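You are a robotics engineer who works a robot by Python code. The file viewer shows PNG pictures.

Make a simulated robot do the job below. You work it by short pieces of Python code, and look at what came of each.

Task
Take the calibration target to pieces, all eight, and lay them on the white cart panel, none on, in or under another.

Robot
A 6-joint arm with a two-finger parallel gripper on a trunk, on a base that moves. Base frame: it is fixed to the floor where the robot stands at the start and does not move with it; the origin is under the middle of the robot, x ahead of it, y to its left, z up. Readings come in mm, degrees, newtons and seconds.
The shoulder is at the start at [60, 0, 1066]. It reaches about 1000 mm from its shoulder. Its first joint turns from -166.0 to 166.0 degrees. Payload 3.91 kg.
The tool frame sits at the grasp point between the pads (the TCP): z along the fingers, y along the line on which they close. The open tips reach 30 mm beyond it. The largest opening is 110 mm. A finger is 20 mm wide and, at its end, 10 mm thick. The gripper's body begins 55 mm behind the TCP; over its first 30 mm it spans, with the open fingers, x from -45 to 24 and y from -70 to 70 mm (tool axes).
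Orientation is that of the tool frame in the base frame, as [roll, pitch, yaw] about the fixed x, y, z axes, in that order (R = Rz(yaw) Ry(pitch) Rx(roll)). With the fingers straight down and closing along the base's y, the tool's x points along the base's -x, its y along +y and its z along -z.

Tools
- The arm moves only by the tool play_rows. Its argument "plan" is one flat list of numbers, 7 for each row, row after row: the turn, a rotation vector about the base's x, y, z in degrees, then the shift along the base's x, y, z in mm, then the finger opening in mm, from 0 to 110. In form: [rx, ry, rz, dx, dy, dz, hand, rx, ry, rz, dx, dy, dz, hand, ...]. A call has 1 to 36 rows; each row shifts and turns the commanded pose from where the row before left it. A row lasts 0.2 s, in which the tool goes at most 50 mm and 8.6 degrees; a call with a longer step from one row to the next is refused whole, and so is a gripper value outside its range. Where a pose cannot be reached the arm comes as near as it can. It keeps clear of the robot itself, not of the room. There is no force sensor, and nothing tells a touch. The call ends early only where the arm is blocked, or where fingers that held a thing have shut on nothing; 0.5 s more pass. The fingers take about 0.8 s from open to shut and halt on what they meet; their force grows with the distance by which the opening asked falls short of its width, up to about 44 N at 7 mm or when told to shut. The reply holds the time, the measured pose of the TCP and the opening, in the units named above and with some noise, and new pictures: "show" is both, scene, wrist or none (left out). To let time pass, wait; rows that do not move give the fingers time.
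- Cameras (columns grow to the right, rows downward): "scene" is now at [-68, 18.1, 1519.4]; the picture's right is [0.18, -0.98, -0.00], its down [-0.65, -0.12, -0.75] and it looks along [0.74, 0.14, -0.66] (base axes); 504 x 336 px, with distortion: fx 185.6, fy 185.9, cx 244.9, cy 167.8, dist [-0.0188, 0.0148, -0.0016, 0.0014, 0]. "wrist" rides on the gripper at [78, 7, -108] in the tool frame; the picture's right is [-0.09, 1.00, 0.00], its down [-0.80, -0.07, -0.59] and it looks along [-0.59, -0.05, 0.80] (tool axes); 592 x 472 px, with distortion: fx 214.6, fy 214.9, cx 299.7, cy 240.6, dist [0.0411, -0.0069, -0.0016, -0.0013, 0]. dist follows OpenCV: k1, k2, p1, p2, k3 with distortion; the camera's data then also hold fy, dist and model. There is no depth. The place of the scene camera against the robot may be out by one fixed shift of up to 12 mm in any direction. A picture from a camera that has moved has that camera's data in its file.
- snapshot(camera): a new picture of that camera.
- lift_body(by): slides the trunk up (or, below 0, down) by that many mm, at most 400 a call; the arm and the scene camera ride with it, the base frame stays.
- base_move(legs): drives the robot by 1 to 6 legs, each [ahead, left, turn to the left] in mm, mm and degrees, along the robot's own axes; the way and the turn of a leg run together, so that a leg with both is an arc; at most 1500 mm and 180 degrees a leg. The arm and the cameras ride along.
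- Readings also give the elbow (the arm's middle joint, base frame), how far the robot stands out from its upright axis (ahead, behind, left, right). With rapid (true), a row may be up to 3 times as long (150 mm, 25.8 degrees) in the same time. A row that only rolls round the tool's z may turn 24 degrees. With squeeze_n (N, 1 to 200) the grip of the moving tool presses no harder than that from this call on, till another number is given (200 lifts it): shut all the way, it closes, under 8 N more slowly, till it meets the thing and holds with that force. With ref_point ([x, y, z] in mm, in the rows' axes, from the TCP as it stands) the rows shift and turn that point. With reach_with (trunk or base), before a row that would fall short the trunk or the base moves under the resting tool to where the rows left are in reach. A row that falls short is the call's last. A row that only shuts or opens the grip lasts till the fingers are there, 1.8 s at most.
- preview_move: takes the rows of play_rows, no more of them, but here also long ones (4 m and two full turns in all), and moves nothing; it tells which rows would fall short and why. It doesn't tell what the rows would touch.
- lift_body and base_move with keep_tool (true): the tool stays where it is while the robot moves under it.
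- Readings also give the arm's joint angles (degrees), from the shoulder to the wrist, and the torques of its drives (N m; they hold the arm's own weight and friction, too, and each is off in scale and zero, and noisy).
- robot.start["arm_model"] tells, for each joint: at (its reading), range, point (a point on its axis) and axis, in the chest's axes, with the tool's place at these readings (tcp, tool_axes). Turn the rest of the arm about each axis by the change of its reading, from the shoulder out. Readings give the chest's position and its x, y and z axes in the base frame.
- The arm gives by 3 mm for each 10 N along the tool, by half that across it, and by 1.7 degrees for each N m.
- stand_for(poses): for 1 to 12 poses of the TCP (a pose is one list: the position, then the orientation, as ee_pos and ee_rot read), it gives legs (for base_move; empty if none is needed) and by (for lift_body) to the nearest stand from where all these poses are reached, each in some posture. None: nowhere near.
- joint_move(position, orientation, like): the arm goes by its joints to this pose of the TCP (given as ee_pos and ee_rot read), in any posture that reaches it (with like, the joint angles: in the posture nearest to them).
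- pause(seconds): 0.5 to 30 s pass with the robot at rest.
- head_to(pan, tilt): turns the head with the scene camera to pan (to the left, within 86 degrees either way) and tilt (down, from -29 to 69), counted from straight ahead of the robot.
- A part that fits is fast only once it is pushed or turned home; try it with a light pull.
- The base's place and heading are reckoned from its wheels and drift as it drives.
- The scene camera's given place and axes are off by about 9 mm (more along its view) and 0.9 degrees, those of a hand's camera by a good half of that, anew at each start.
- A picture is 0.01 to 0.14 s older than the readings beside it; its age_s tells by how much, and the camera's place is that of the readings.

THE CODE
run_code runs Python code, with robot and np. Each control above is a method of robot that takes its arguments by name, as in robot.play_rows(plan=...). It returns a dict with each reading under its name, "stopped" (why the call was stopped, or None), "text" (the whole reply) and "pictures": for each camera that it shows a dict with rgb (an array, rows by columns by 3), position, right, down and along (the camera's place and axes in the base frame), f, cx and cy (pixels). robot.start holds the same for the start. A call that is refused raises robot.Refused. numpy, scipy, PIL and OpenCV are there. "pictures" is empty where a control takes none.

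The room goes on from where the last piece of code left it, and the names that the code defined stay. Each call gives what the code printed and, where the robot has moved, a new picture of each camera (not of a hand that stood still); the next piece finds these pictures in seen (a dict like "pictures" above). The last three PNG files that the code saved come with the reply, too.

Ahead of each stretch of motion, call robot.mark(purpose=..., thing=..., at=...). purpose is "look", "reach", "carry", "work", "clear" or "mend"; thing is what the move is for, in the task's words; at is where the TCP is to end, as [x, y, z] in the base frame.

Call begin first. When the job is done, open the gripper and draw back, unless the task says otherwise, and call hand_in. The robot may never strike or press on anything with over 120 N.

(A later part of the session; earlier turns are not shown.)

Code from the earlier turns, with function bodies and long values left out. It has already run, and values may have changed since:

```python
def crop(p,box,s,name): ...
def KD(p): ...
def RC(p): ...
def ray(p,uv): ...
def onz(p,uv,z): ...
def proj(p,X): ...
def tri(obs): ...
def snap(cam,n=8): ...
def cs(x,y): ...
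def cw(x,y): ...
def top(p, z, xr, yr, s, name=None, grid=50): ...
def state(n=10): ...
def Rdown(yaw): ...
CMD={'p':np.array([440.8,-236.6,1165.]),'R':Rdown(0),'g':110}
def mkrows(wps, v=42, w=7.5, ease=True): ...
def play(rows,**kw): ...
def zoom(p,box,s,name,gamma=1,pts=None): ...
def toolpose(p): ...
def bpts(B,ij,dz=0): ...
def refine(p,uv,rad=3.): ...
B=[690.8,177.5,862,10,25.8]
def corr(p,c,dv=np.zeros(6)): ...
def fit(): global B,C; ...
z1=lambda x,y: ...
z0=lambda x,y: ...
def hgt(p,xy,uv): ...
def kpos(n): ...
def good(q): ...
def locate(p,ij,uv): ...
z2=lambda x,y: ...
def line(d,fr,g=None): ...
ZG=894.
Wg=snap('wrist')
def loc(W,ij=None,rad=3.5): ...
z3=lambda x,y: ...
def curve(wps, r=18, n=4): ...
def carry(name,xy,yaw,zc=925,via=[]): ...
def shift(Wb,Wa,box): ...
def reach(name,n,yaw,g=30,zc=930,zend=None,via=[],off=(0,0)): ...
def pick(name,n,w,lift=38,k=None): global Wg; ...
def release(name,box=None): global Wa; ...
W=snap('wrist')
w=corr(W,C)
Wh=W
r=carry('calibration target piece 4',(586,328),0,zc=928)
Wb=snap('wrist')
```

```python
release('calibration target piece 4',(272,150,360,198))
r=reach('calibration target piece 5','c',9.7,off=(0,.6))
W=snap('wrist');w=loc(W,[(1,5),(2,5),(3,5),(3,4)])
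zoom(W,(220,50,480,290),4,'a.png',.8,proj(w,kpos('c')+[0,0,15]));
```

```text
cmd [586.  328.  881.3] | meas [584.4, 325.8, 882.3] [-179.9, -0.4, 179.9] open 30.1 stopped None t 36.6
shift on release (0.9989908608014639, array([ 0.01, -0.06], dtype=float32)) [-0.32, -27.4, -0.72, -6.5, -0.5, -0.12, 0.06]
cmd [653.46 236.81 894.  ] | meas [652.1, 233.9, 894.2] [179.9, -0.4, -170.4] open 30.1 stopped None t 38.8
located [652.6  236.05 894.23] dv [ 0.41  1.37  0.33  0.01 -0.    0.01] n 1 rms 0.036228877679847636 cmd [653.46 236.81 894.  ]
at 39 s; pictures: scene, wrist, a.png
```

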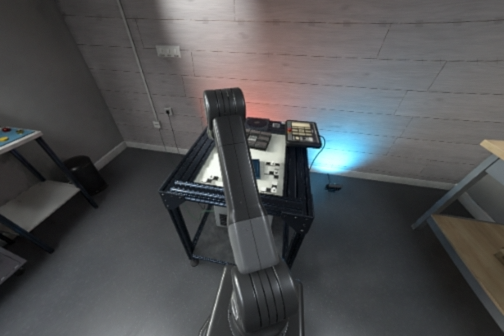

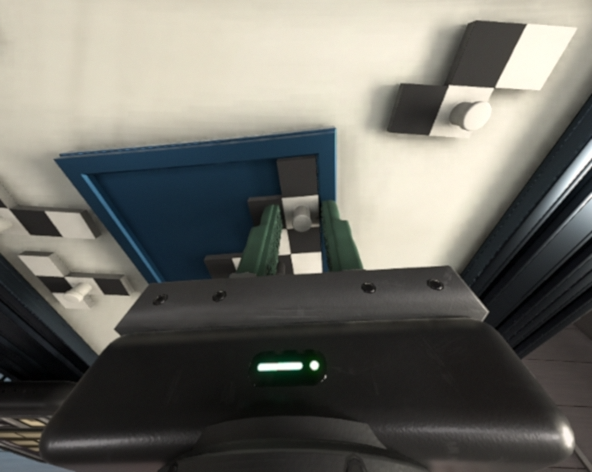

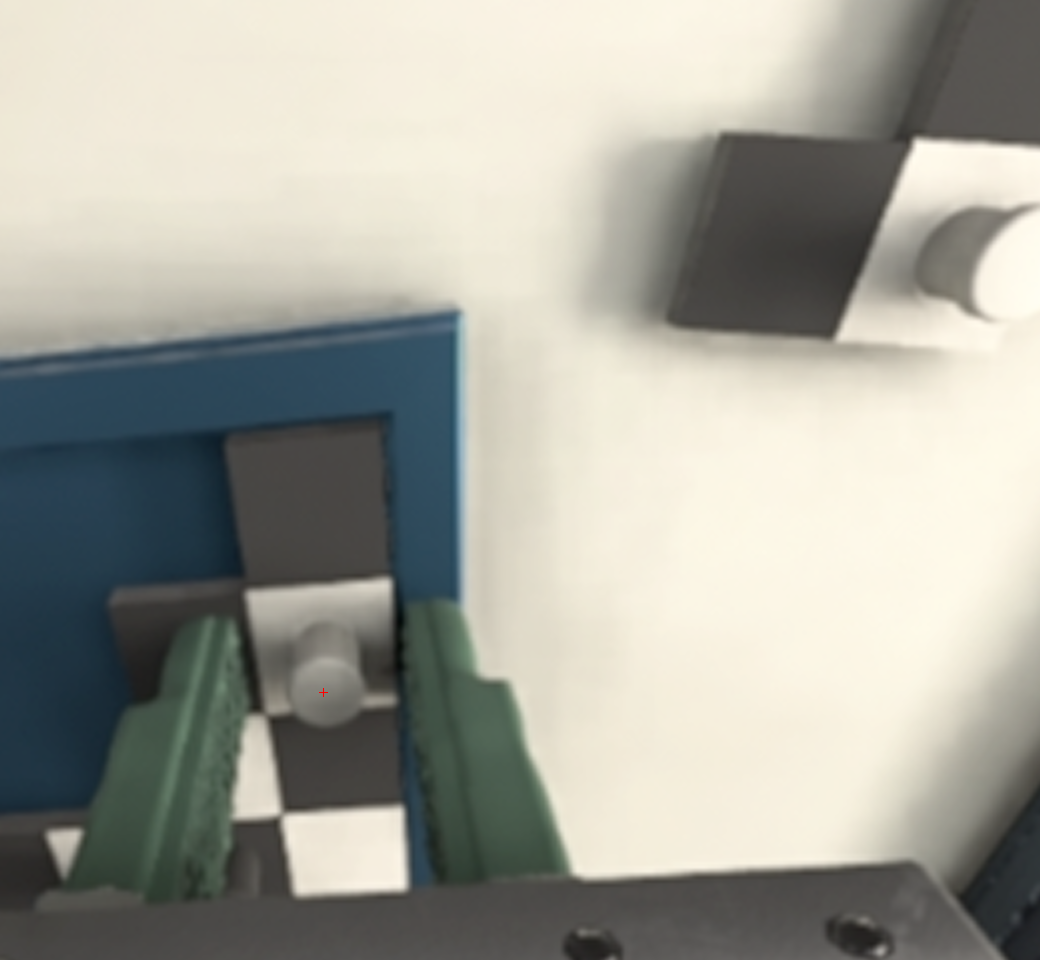

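```python
r=pick('calibration target piece 5','c',w,k=kpos('c')+[0,.6,0])
W=snap('wrist');w=corr(W,C);zoom(W,(220,130,400,290),6,'a.png',.8);zoom(Wg,(220,130,400,290),6,'b.png',.8);
```

```text
corr [ 0.85  0.77 -0.23]
cmd [653.46 236.81 894.  ] | meas [652.7, 233.8, 893.6] [179.9, 0.2, -170.3] open 12.3 stopped None t 39.7
cmd [653.46 236.81 932.  ] | meas [653.0, 236.0, 931.3] [179.9, 0.2, -170.3] open 12.3 stopped None t 41.1
at 41 s; pictures: scene, wrist, a.png, b.png
```

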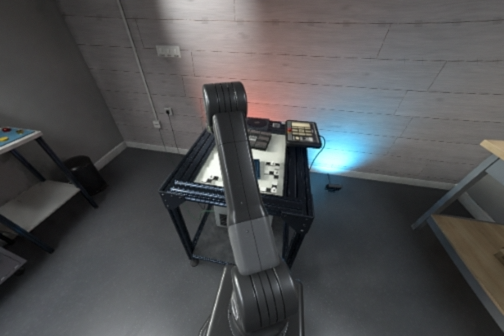

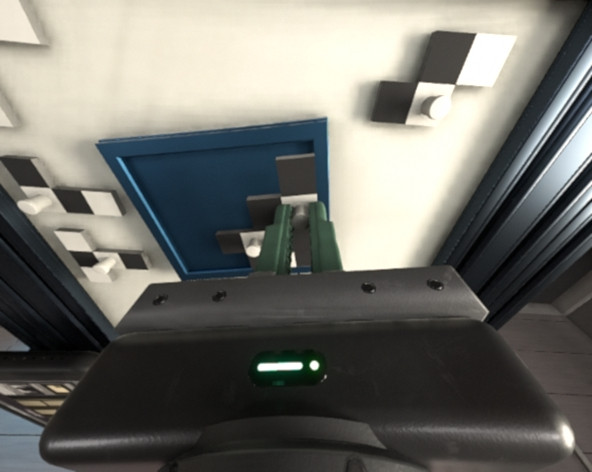

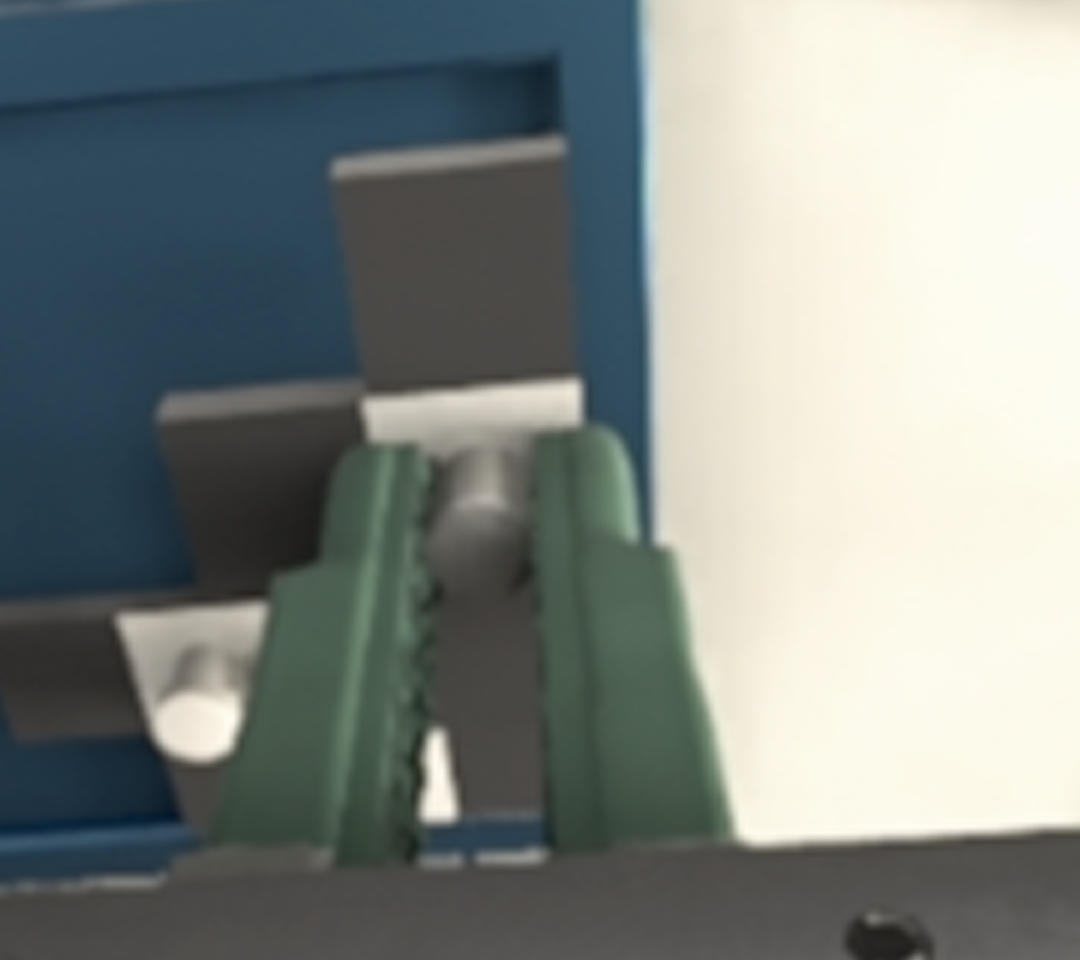

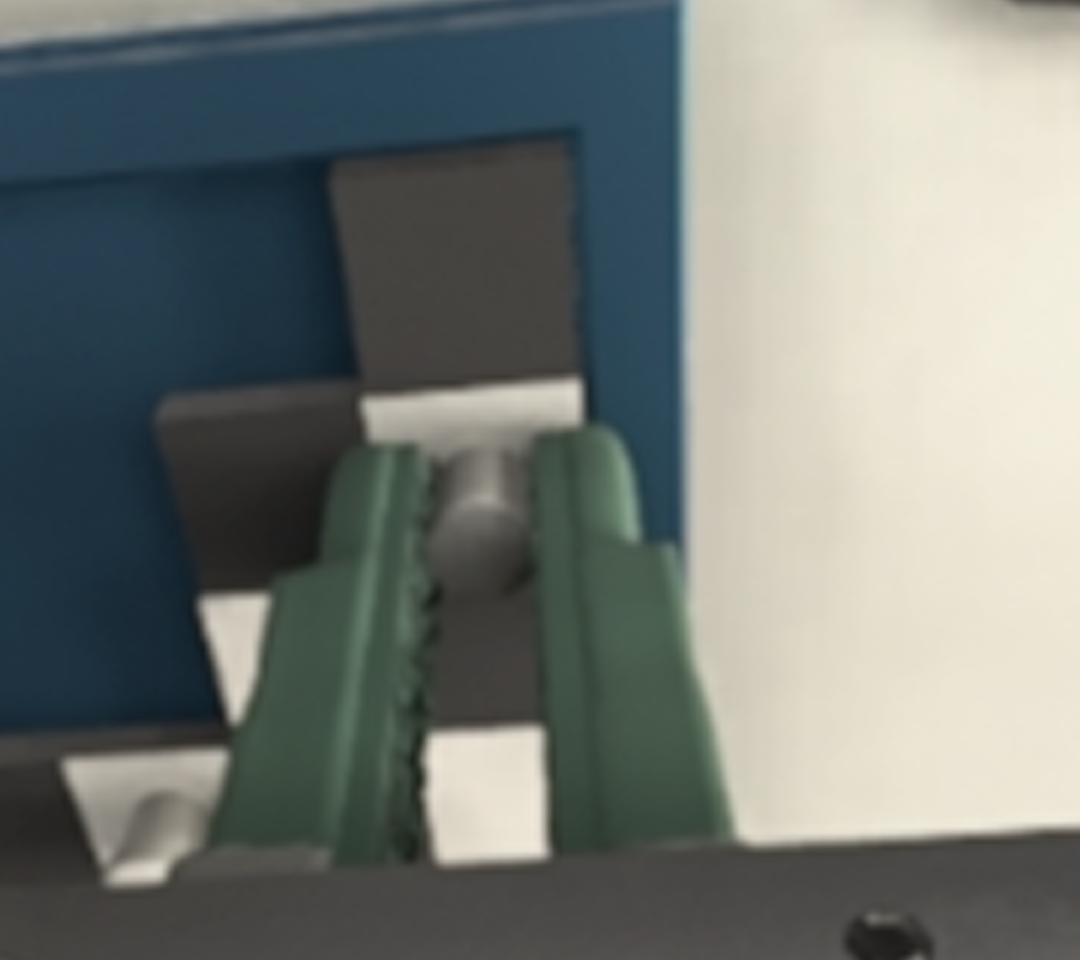

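```python
Wh=W
r=carry('calibration target piece 5',(662,345),0,zc=924)
Wb=snap('wrist');zoom(Wb,(200,50,460,290),4,'a.png',.8);print(r['joint torques'])
for tgt,yw in [((765,330),0),((755,330),0),((812,170),0)]:
    print(tgt,robot.preview_move(plan=[0,0,yw,tgt[0]-CMD['p'][0],tgt[1]-CMD['p'][1],45,0, 0,0,0,0,0,-45,0])['text'])
```

```text
cmd [662.  345.  881.3] | meas [660.9, 343.1, 883.1] [-180.0, -0.1, 179.9] open 12.3 stopped None t 43.0
[-0.55, -30.51, -0.62, -7.68, -0.74, -0.01, 0.07]
(765, 330) every row is in reach
(755, 330) every row is in reach
(812, 170) every row is in reach
at 43 s; pictures: scene, wrist, a.png
```

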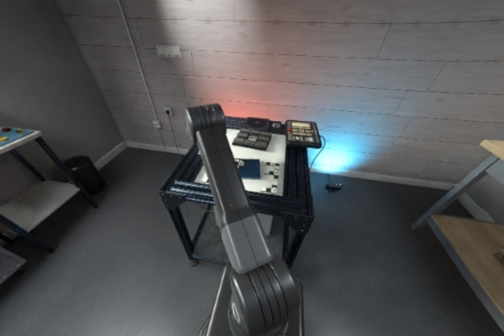

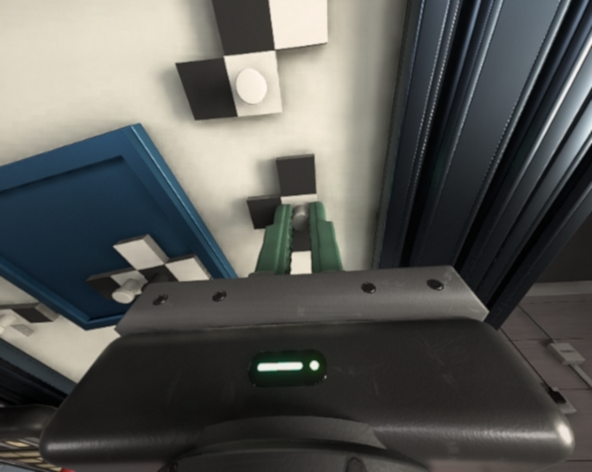

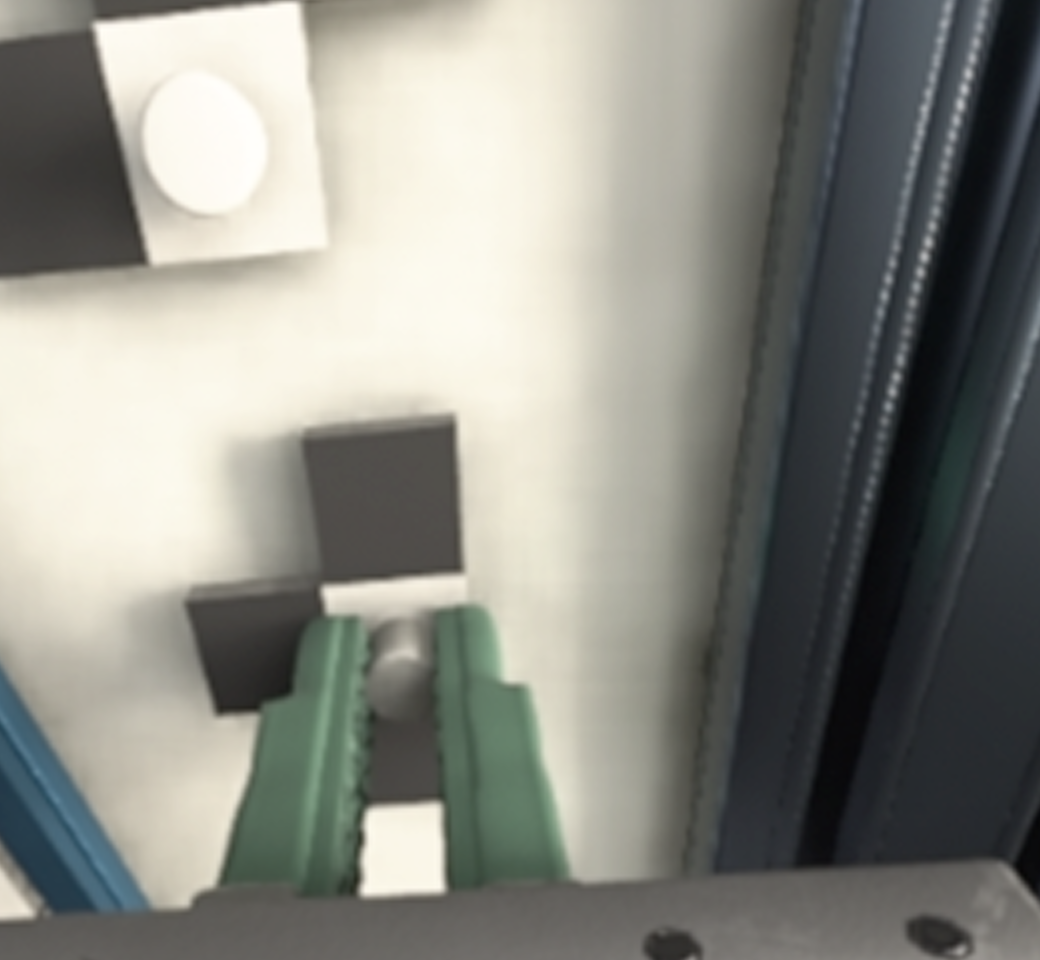

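```python
release('calibration target piece 5',(270,148,322,198))
k=kpos('f')+[0,.6,0];p=CMD['p']
robot.mark(purpose='reach',thing='calibration target piece 6',at=[k[0],k[1],ZG])
rows=mkrows(curve([([p[0],p[1],928],Rdown(0),30),([k[0],k[1],935],Rdown(-70),30),([k[0],k[1],ZG+18],Rdown(-70),30)]),v=32,w=8.4)+line([0,0,-18],[12,6],30)
print(robot.preview_move(plan=[float(x) for row in rows for x in row])['text'])
r=play(rows)
W=snap('wrist');w=loc(W,[(3,4),(3,5),(4,4),(4,5)])
zoom(W,(220,130,400,290),6,'a.png',.6,proj(w,kpos('f')+[0,0,15]));top(w,845,(500,1000),(-60,440),2,'b.png');
```

```text
cmd [662.  345.  881.3] | meas [662.7, 342.4, 881.8] [-179.9, -0.1, 179.9] open 30.0 stopped None t 43.5
shift on release (0.9819251906426248, array([-0.38,  0.34], dtype=float32)) [-0.97, -28.72, -0.53, -7.73, -0.64, 0.03, 0.15]
every row is in reach
cmd [709.24 219.92 894.  ] | meas [708.9, 219.0, 893.3] [180.0, 0.0, 110.0] open 30.0 stopped None t 46.5
Traceback (most recent call last):
  File "code13", line 5, in loc
    w=locate(W,ij[m],uv[m]);w['obs']=(W,ij[m],uv[m]);return w
  File "code11", line 7, in locate
    s=least_squares(lambda dv:np.r_[dv[:3]/1.0,dv[3:]/.1,((proj(corr(p,C,dv),bpts(B,ij))-uv)/.2).ravel()],np.zeros(6))
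  File "code11", line 7, in <lambda>
    s=least_squares(lambda dv:np.r_[dv[:3]/1.0,dv[3:]/.1,((proj(corr(p,C,dv),bpts(B,ij))-uv)/.2).ravel()],np.zeros(6))
                                                           ~~~~^^^^^^^^^^^^^^^^^^^^^^^^^
  File "code2", line 19, in proj
    return cv2.projectPoints(c,np.zeros(3),np.zeros(3),K,D)[0].reshape(-1,2)
           ^^^^^^^^^^^^^^^^^^^^^^^^^^^^^^^^^^^^^^^^^^^^^^^^^^^^^^^^^^^
AttributeError: 'NoneType' object has no attribute 'reshape'
at 47 s; pictures: scene, wrist
```

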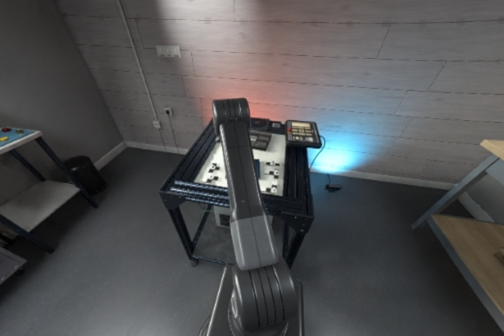

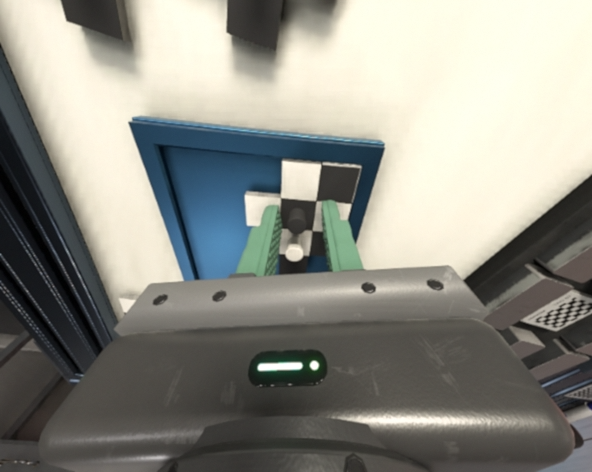

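```python
w=corr(W,C)
zoom(W,(220,130,400,290),6,'a.png',.6,proj(w,w['t']+w['Rt']@[0,0,19.3]));top(w,843,(500,1100),(-60,440),1.8,'b.png');
zoom(W,(470,220,592,420),6,'c.png',.7);Wf=W
```

```text
at 47 s; pictures: a.png, b.png, c.png
```

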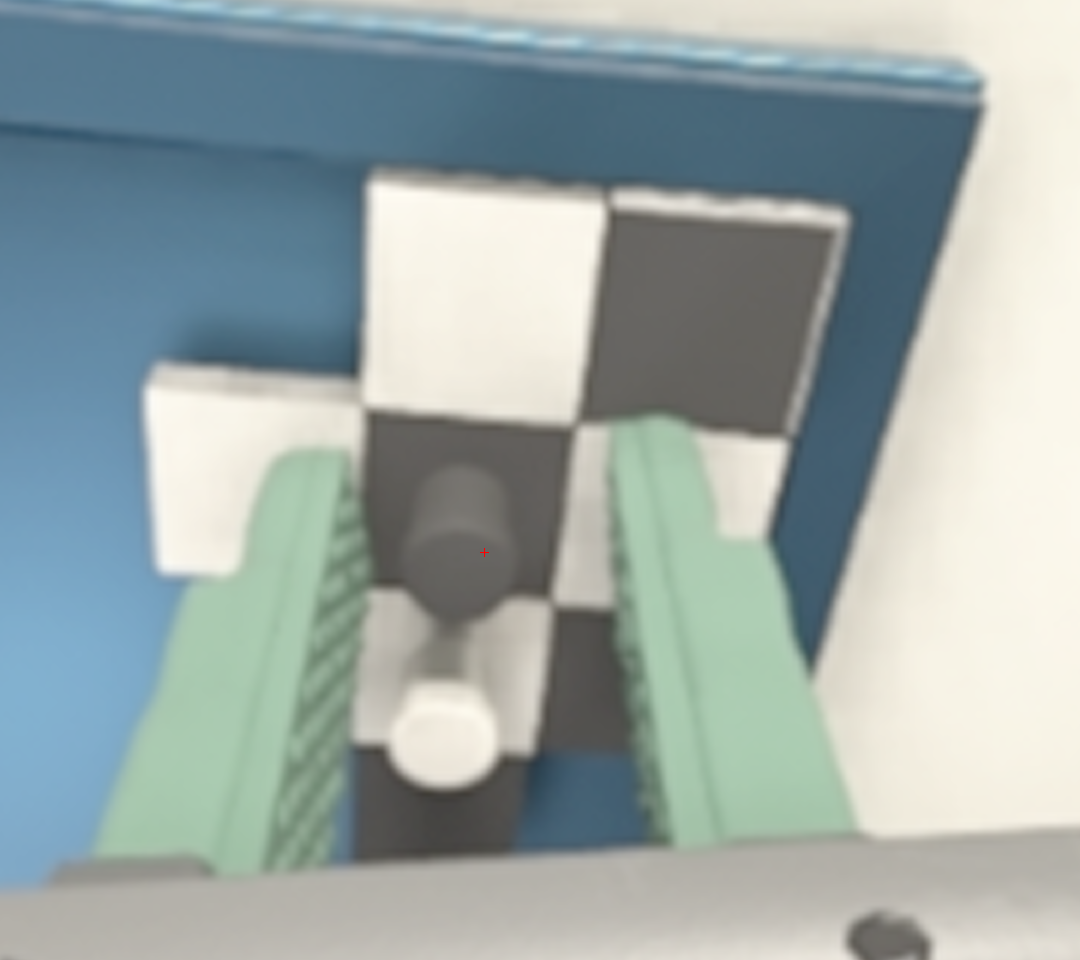

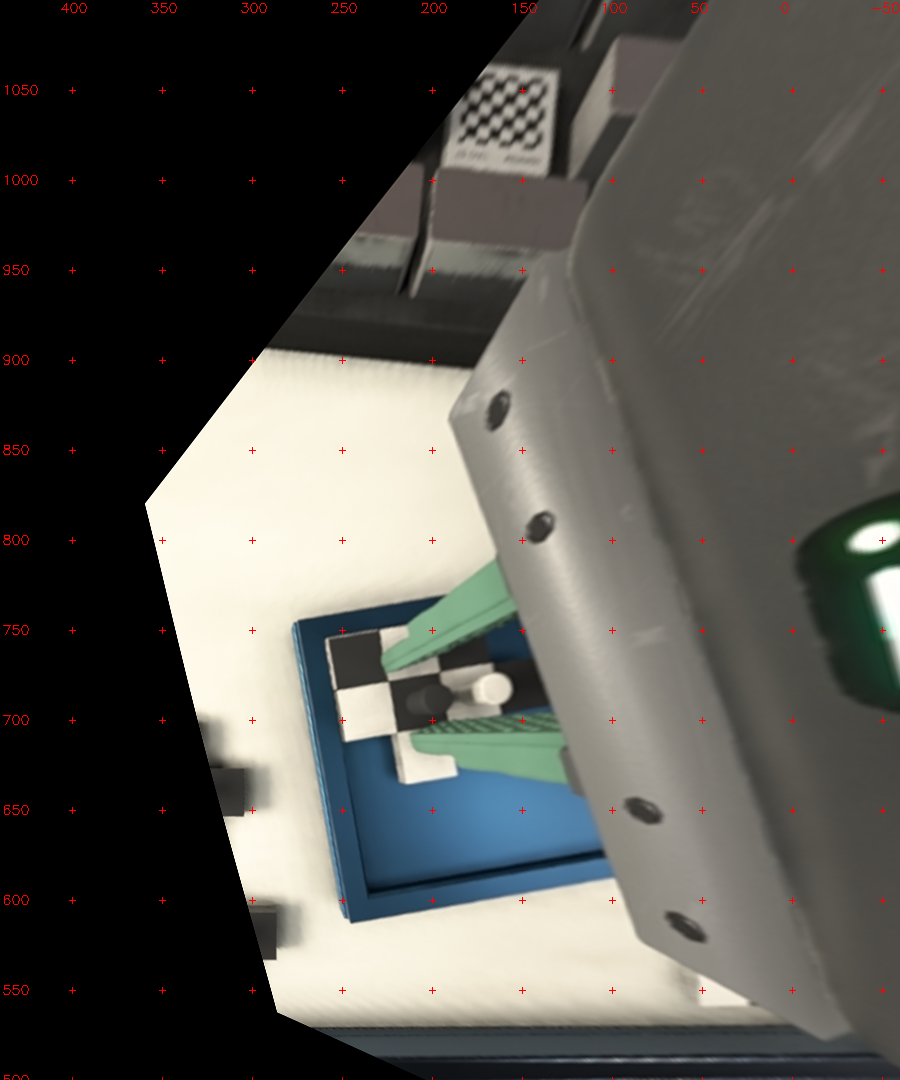

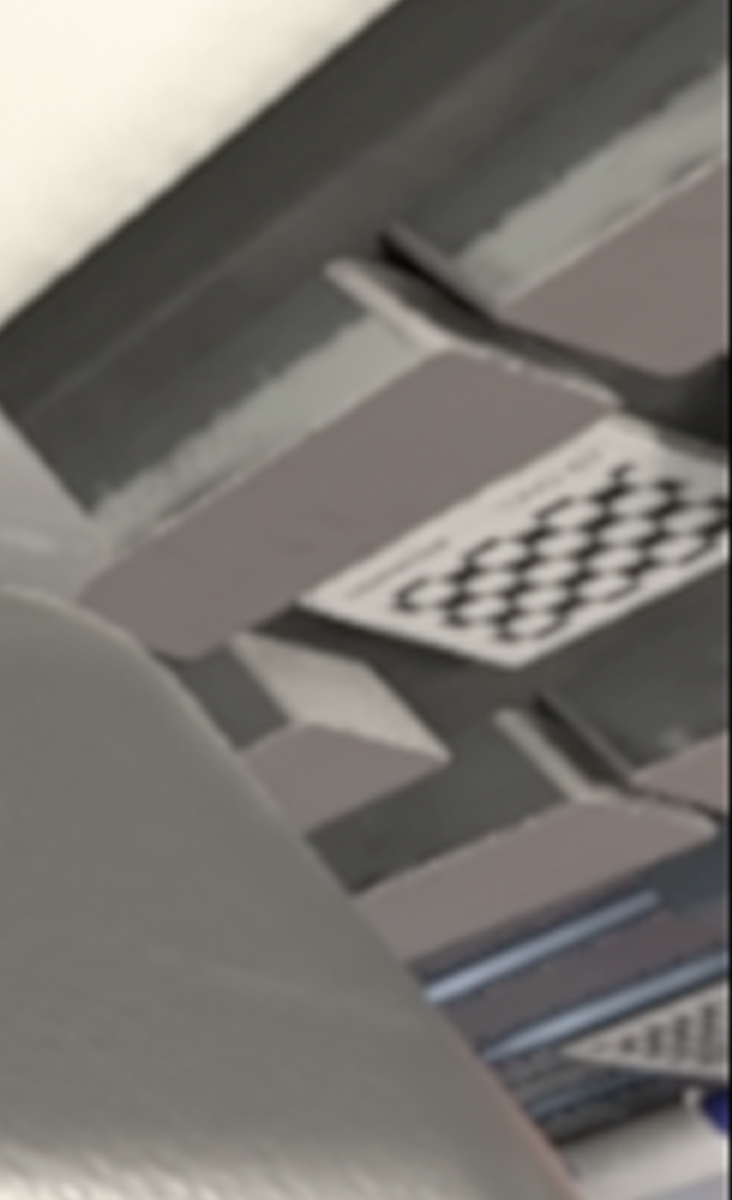

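```python
z6=lambda x,y:(220+x/6,130+y/6)
kk=onz(w,[z6(459,568)],w['t'][2]-19.3)[0];d=kk-w['t'];print(d,w['t'])
w['t']=np.r_[(kpos('f')+[0,.6,0]-d)[:2],894.]
r=pick('calibration target piece 6','f',w,k=kpos('f')+[0,.6,0])
W=snap('wrist');w=corr(W,C);zoom(W,(220,110,400,290),6,'a.png',.8);zoom(W,(440,200,592,400),5,'c.png',.7);Wf2=W
```

```text
[ -2.35  -2.84 -19.3 ] [710.2  220.25 893.89]
corr [-2.35 -2.84  0.  ]
cmd [709.24 219.92 894.  ] | meas [708.6, 217.2, 893.8] [-179.9, 0.0, 110.0] open 12.2 stopped None t 47.2
cmd [709.24 219.92 932.  ] | meas [707.2, 217.6, 930.8] [-179.9, 0.0, 110.0] open 12.2 stopped None t 48.6
at 49 s; pictures: scene, wrist, a.png, c.png
```

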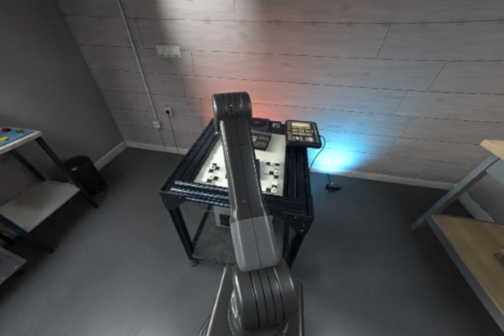

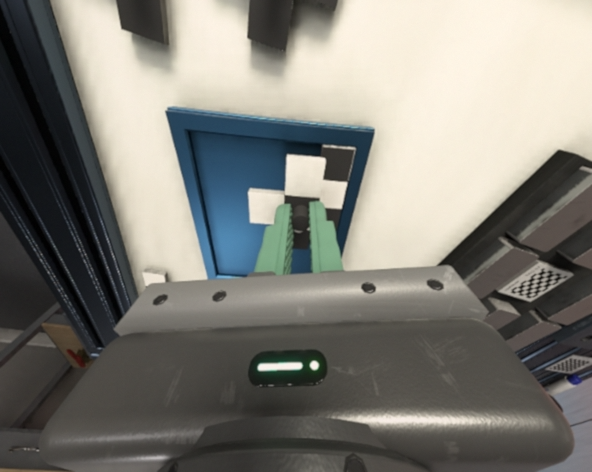

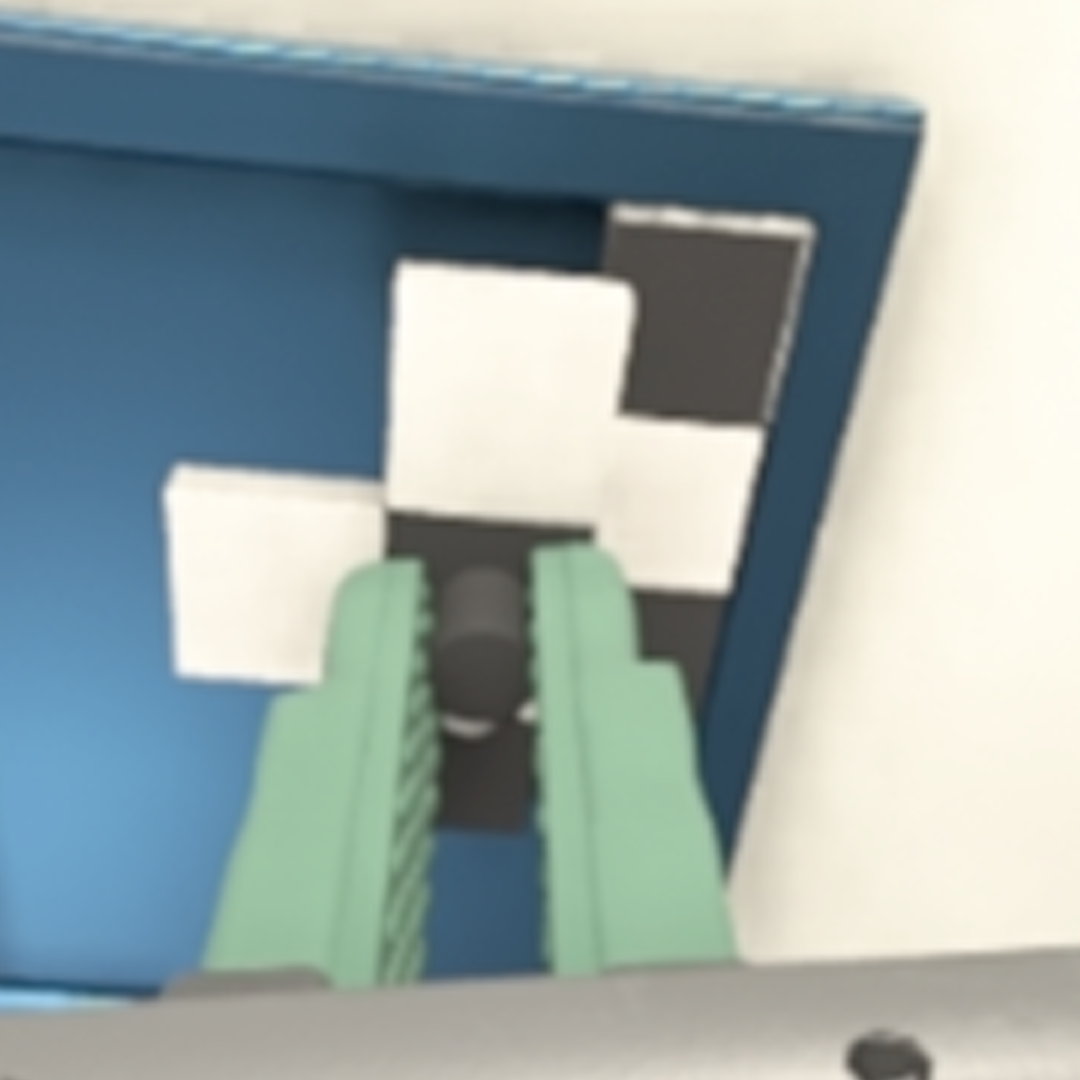

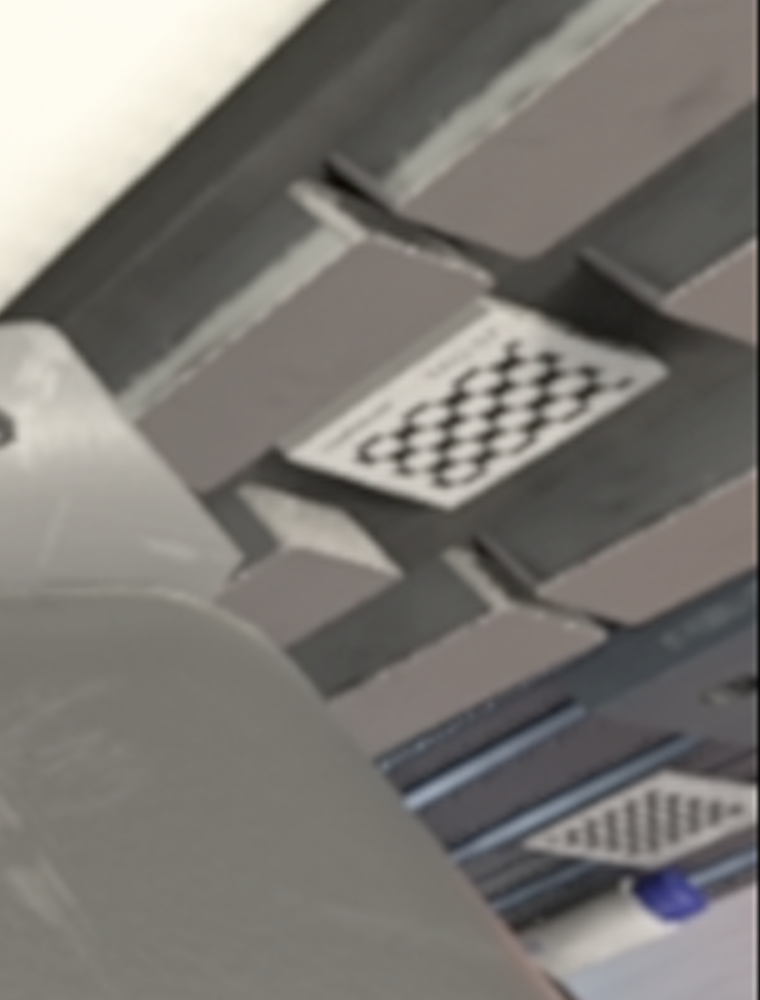

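```python
Wh=W
r=carry('calibration target piece 6',(764,328),-79.7,zc=924)
Wb=snap('wrist');zoom(Wb,(160,90,420,290),4,'a.png',.8);print(r['joint torques'],r['joint angles'])
```

```text
cmd [764.  328.  881.3] | meas [762.6, 323.5, 881.9] [-179.9, 0.1, 100.6] open 12.2 stopped None t 50.4
[-1.16, -31.03, -0.62, -8.15, -0.61, -0.29, 0.11] [-29.6, 81.1, 0.0, 15.9, 0.0, 83.0, 109.0]
at 50 s; pictures: scene, wrist, a.png
```

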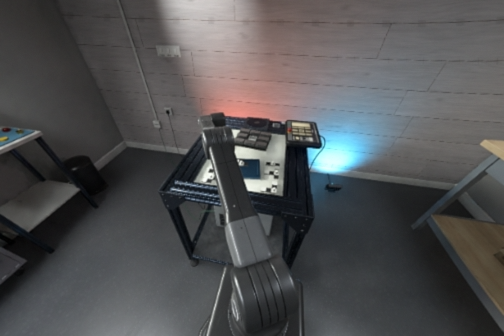

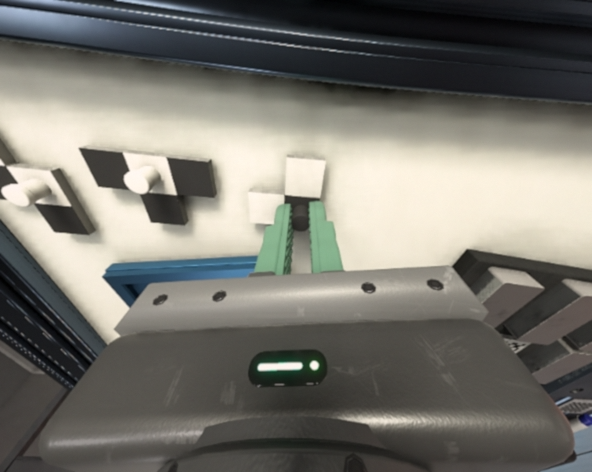

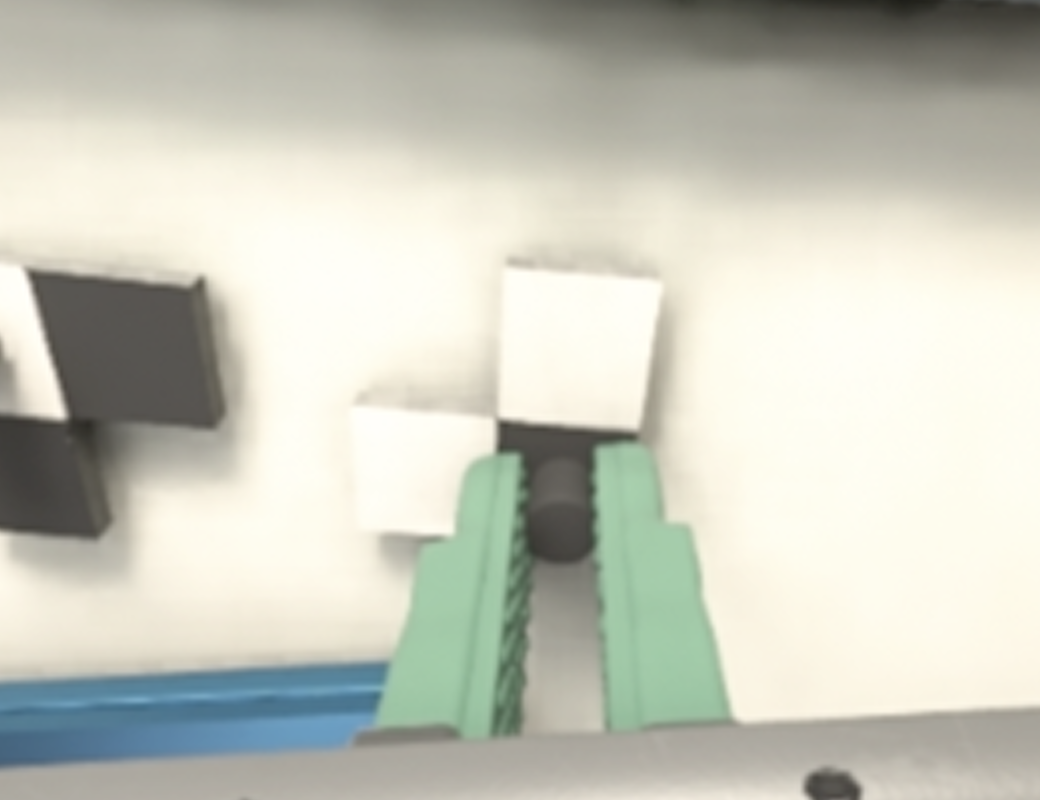

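```python
release('calibration target piece 6',(278,148,332,200))
r=reach('calibration target piece 7','e',-79.7,off=(0,.6))
W=snap('wrist');w=corr(W,C)
zoom(W,(220,90,400,270),6,'a.png',.8,proj(w,w['t']+w['Rt']@[0,0,19.3]));
```

```text
cmd [764.  328.  881.3] | meas [762.2, 323.4, 881.8] [-179.9, 0.1, 100.1] open 30.1 stopped None t 51.2
shift on release (0.9885866494841925, array([2.1 , 0.05], dtype=float32)) [-0.52, -31.32, -0.53, -8.08, -0.6, -0.14, 0.07]
cmd [713.64 194.23 894.  ] | meas [709.2, 190.6, 894.4] [180.0, 0.1, 100.1] open 30.1 stopped None t 53.7
at 54 s; pictures: scene, wrist, a.png
```

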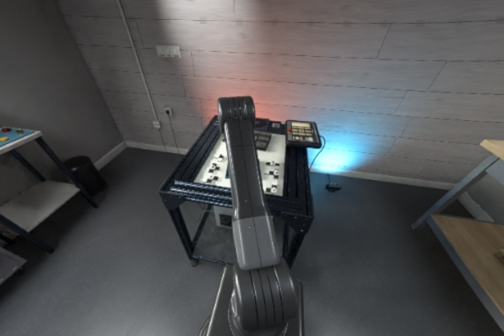

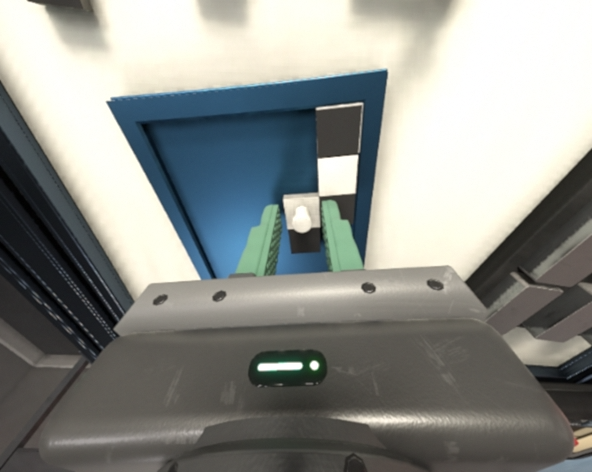

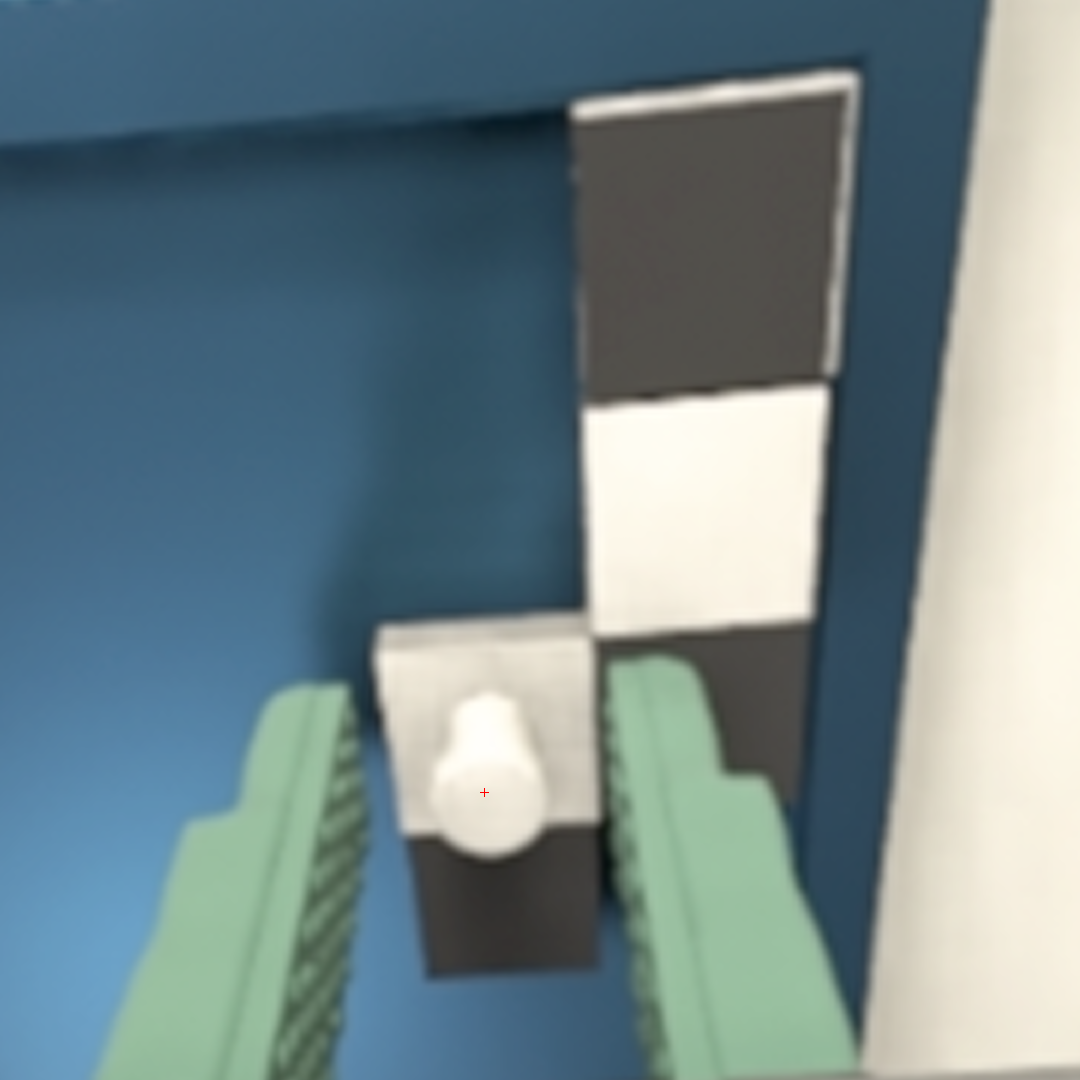

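```python
We=W
kk=onz(w,[(220+489/6,90+800/6)],w['t'][2]-19.3)[0];d=kk-w['t'];print(d,w['t'])
w['t']=np.r_[(kpos('e')+[0,.6,0]-d)[:2],894.]
r=pick('calibration target piece 7','e',w,k=kpos('e')+[0,.6,0])
W=snap('wrist',20);w=corr(W,C);zoom(W,(220,70,400,250),6,'a.png',.8);We2=W;Weg=Wg
```

```text
[  0.59  -1.07 -19.3 ] [709.67 192.71 893.09]
corr [ 0.59 -1.07  0.  ]
cmd [713.64 194.23 894.  ] | meas [712.0, 189.9, 893.5] [-179.9, 0.1, 100.1] open 12.1 stopped None t 54.4
cmd [713.64 194.23 932.  ] | meas [712.9, 190.8, 930.9] [-179.9, 0.1, 100.1] open 12.1 stopped None t 55.9
at 56 s; pictures: scene, wrist, a.png
```

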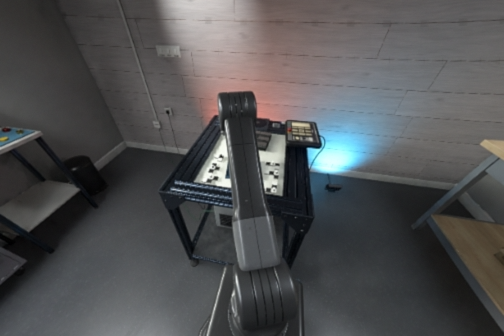

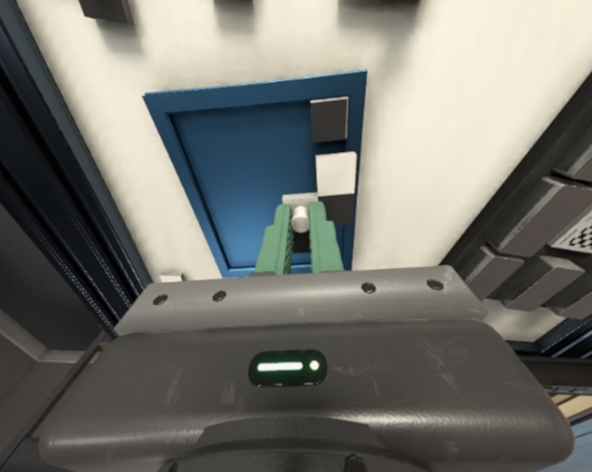

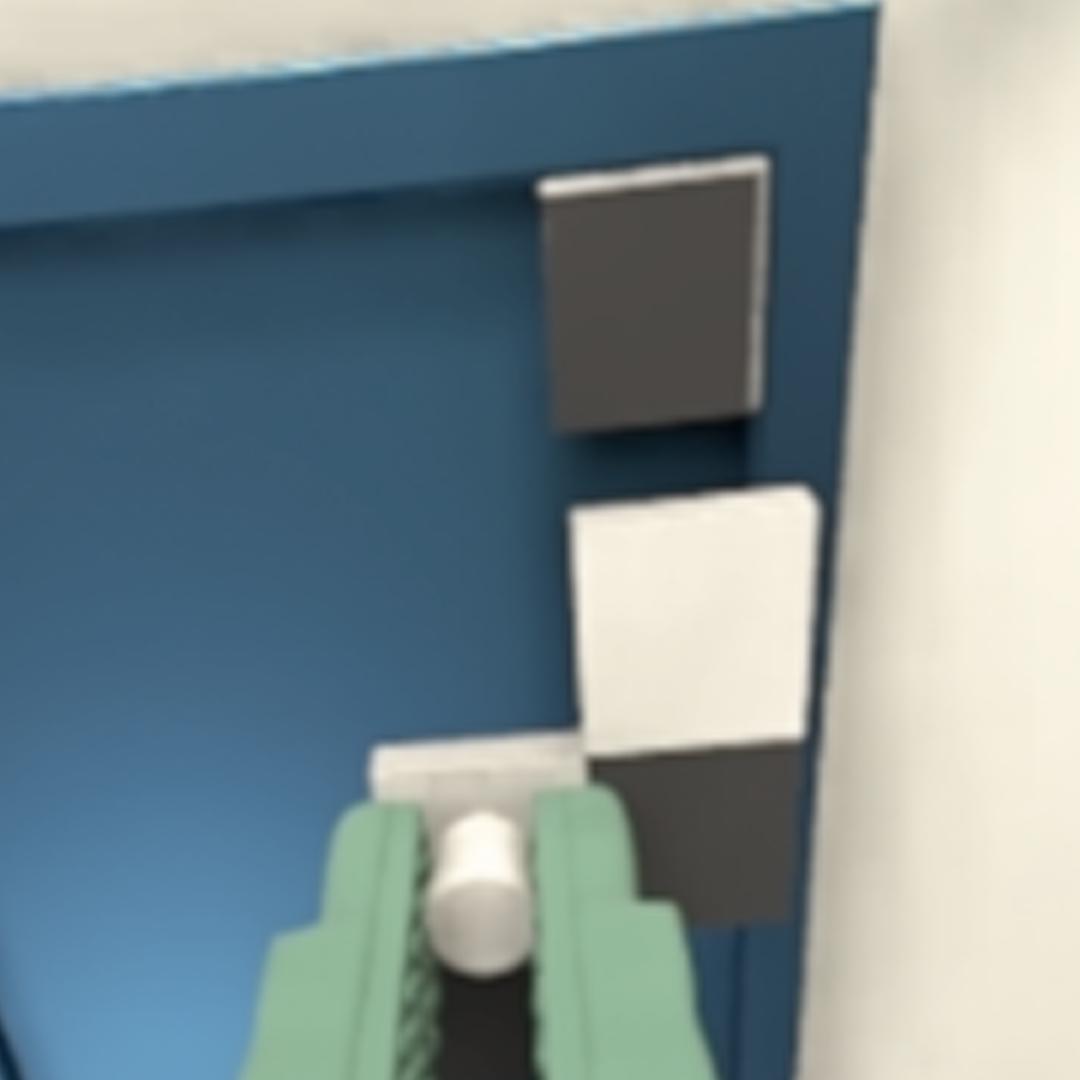

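```python
Wh=W
r=carry('calibration target piece 7',(812,180),-79.7,zc=924)
Wb=snap('wrist',25);print(r['joint torques'],r['joint angles'])
wb=corr(Wb,C);c=proj(wb,bpts(B,[4.5,5.5]))[0].astype(int);print(c)
zoom(Wb,(c[0]-60,c[1]-55,c[0]+60,c[1]+55),9,'a.png',.8);zoom(We,(295,60,400,175),9,'b.png',.8);W7=Wb
```

```text
cmd [812.  180.  881.3] | meas [810.0, 174.8, 882.7] [-179.9, 0.1, 100.1] open 12.1 stopped None t 57.7
[-0.5, -31.74, -0.69, -8.44, -0.6, -0.35, 0.06] [-18.0, 80.3, 0.0, 17.6, -0.1, 82.1, 97.9]
[146  73]
at 58 s; pictures: scene, wrist, a.png, b.png
```

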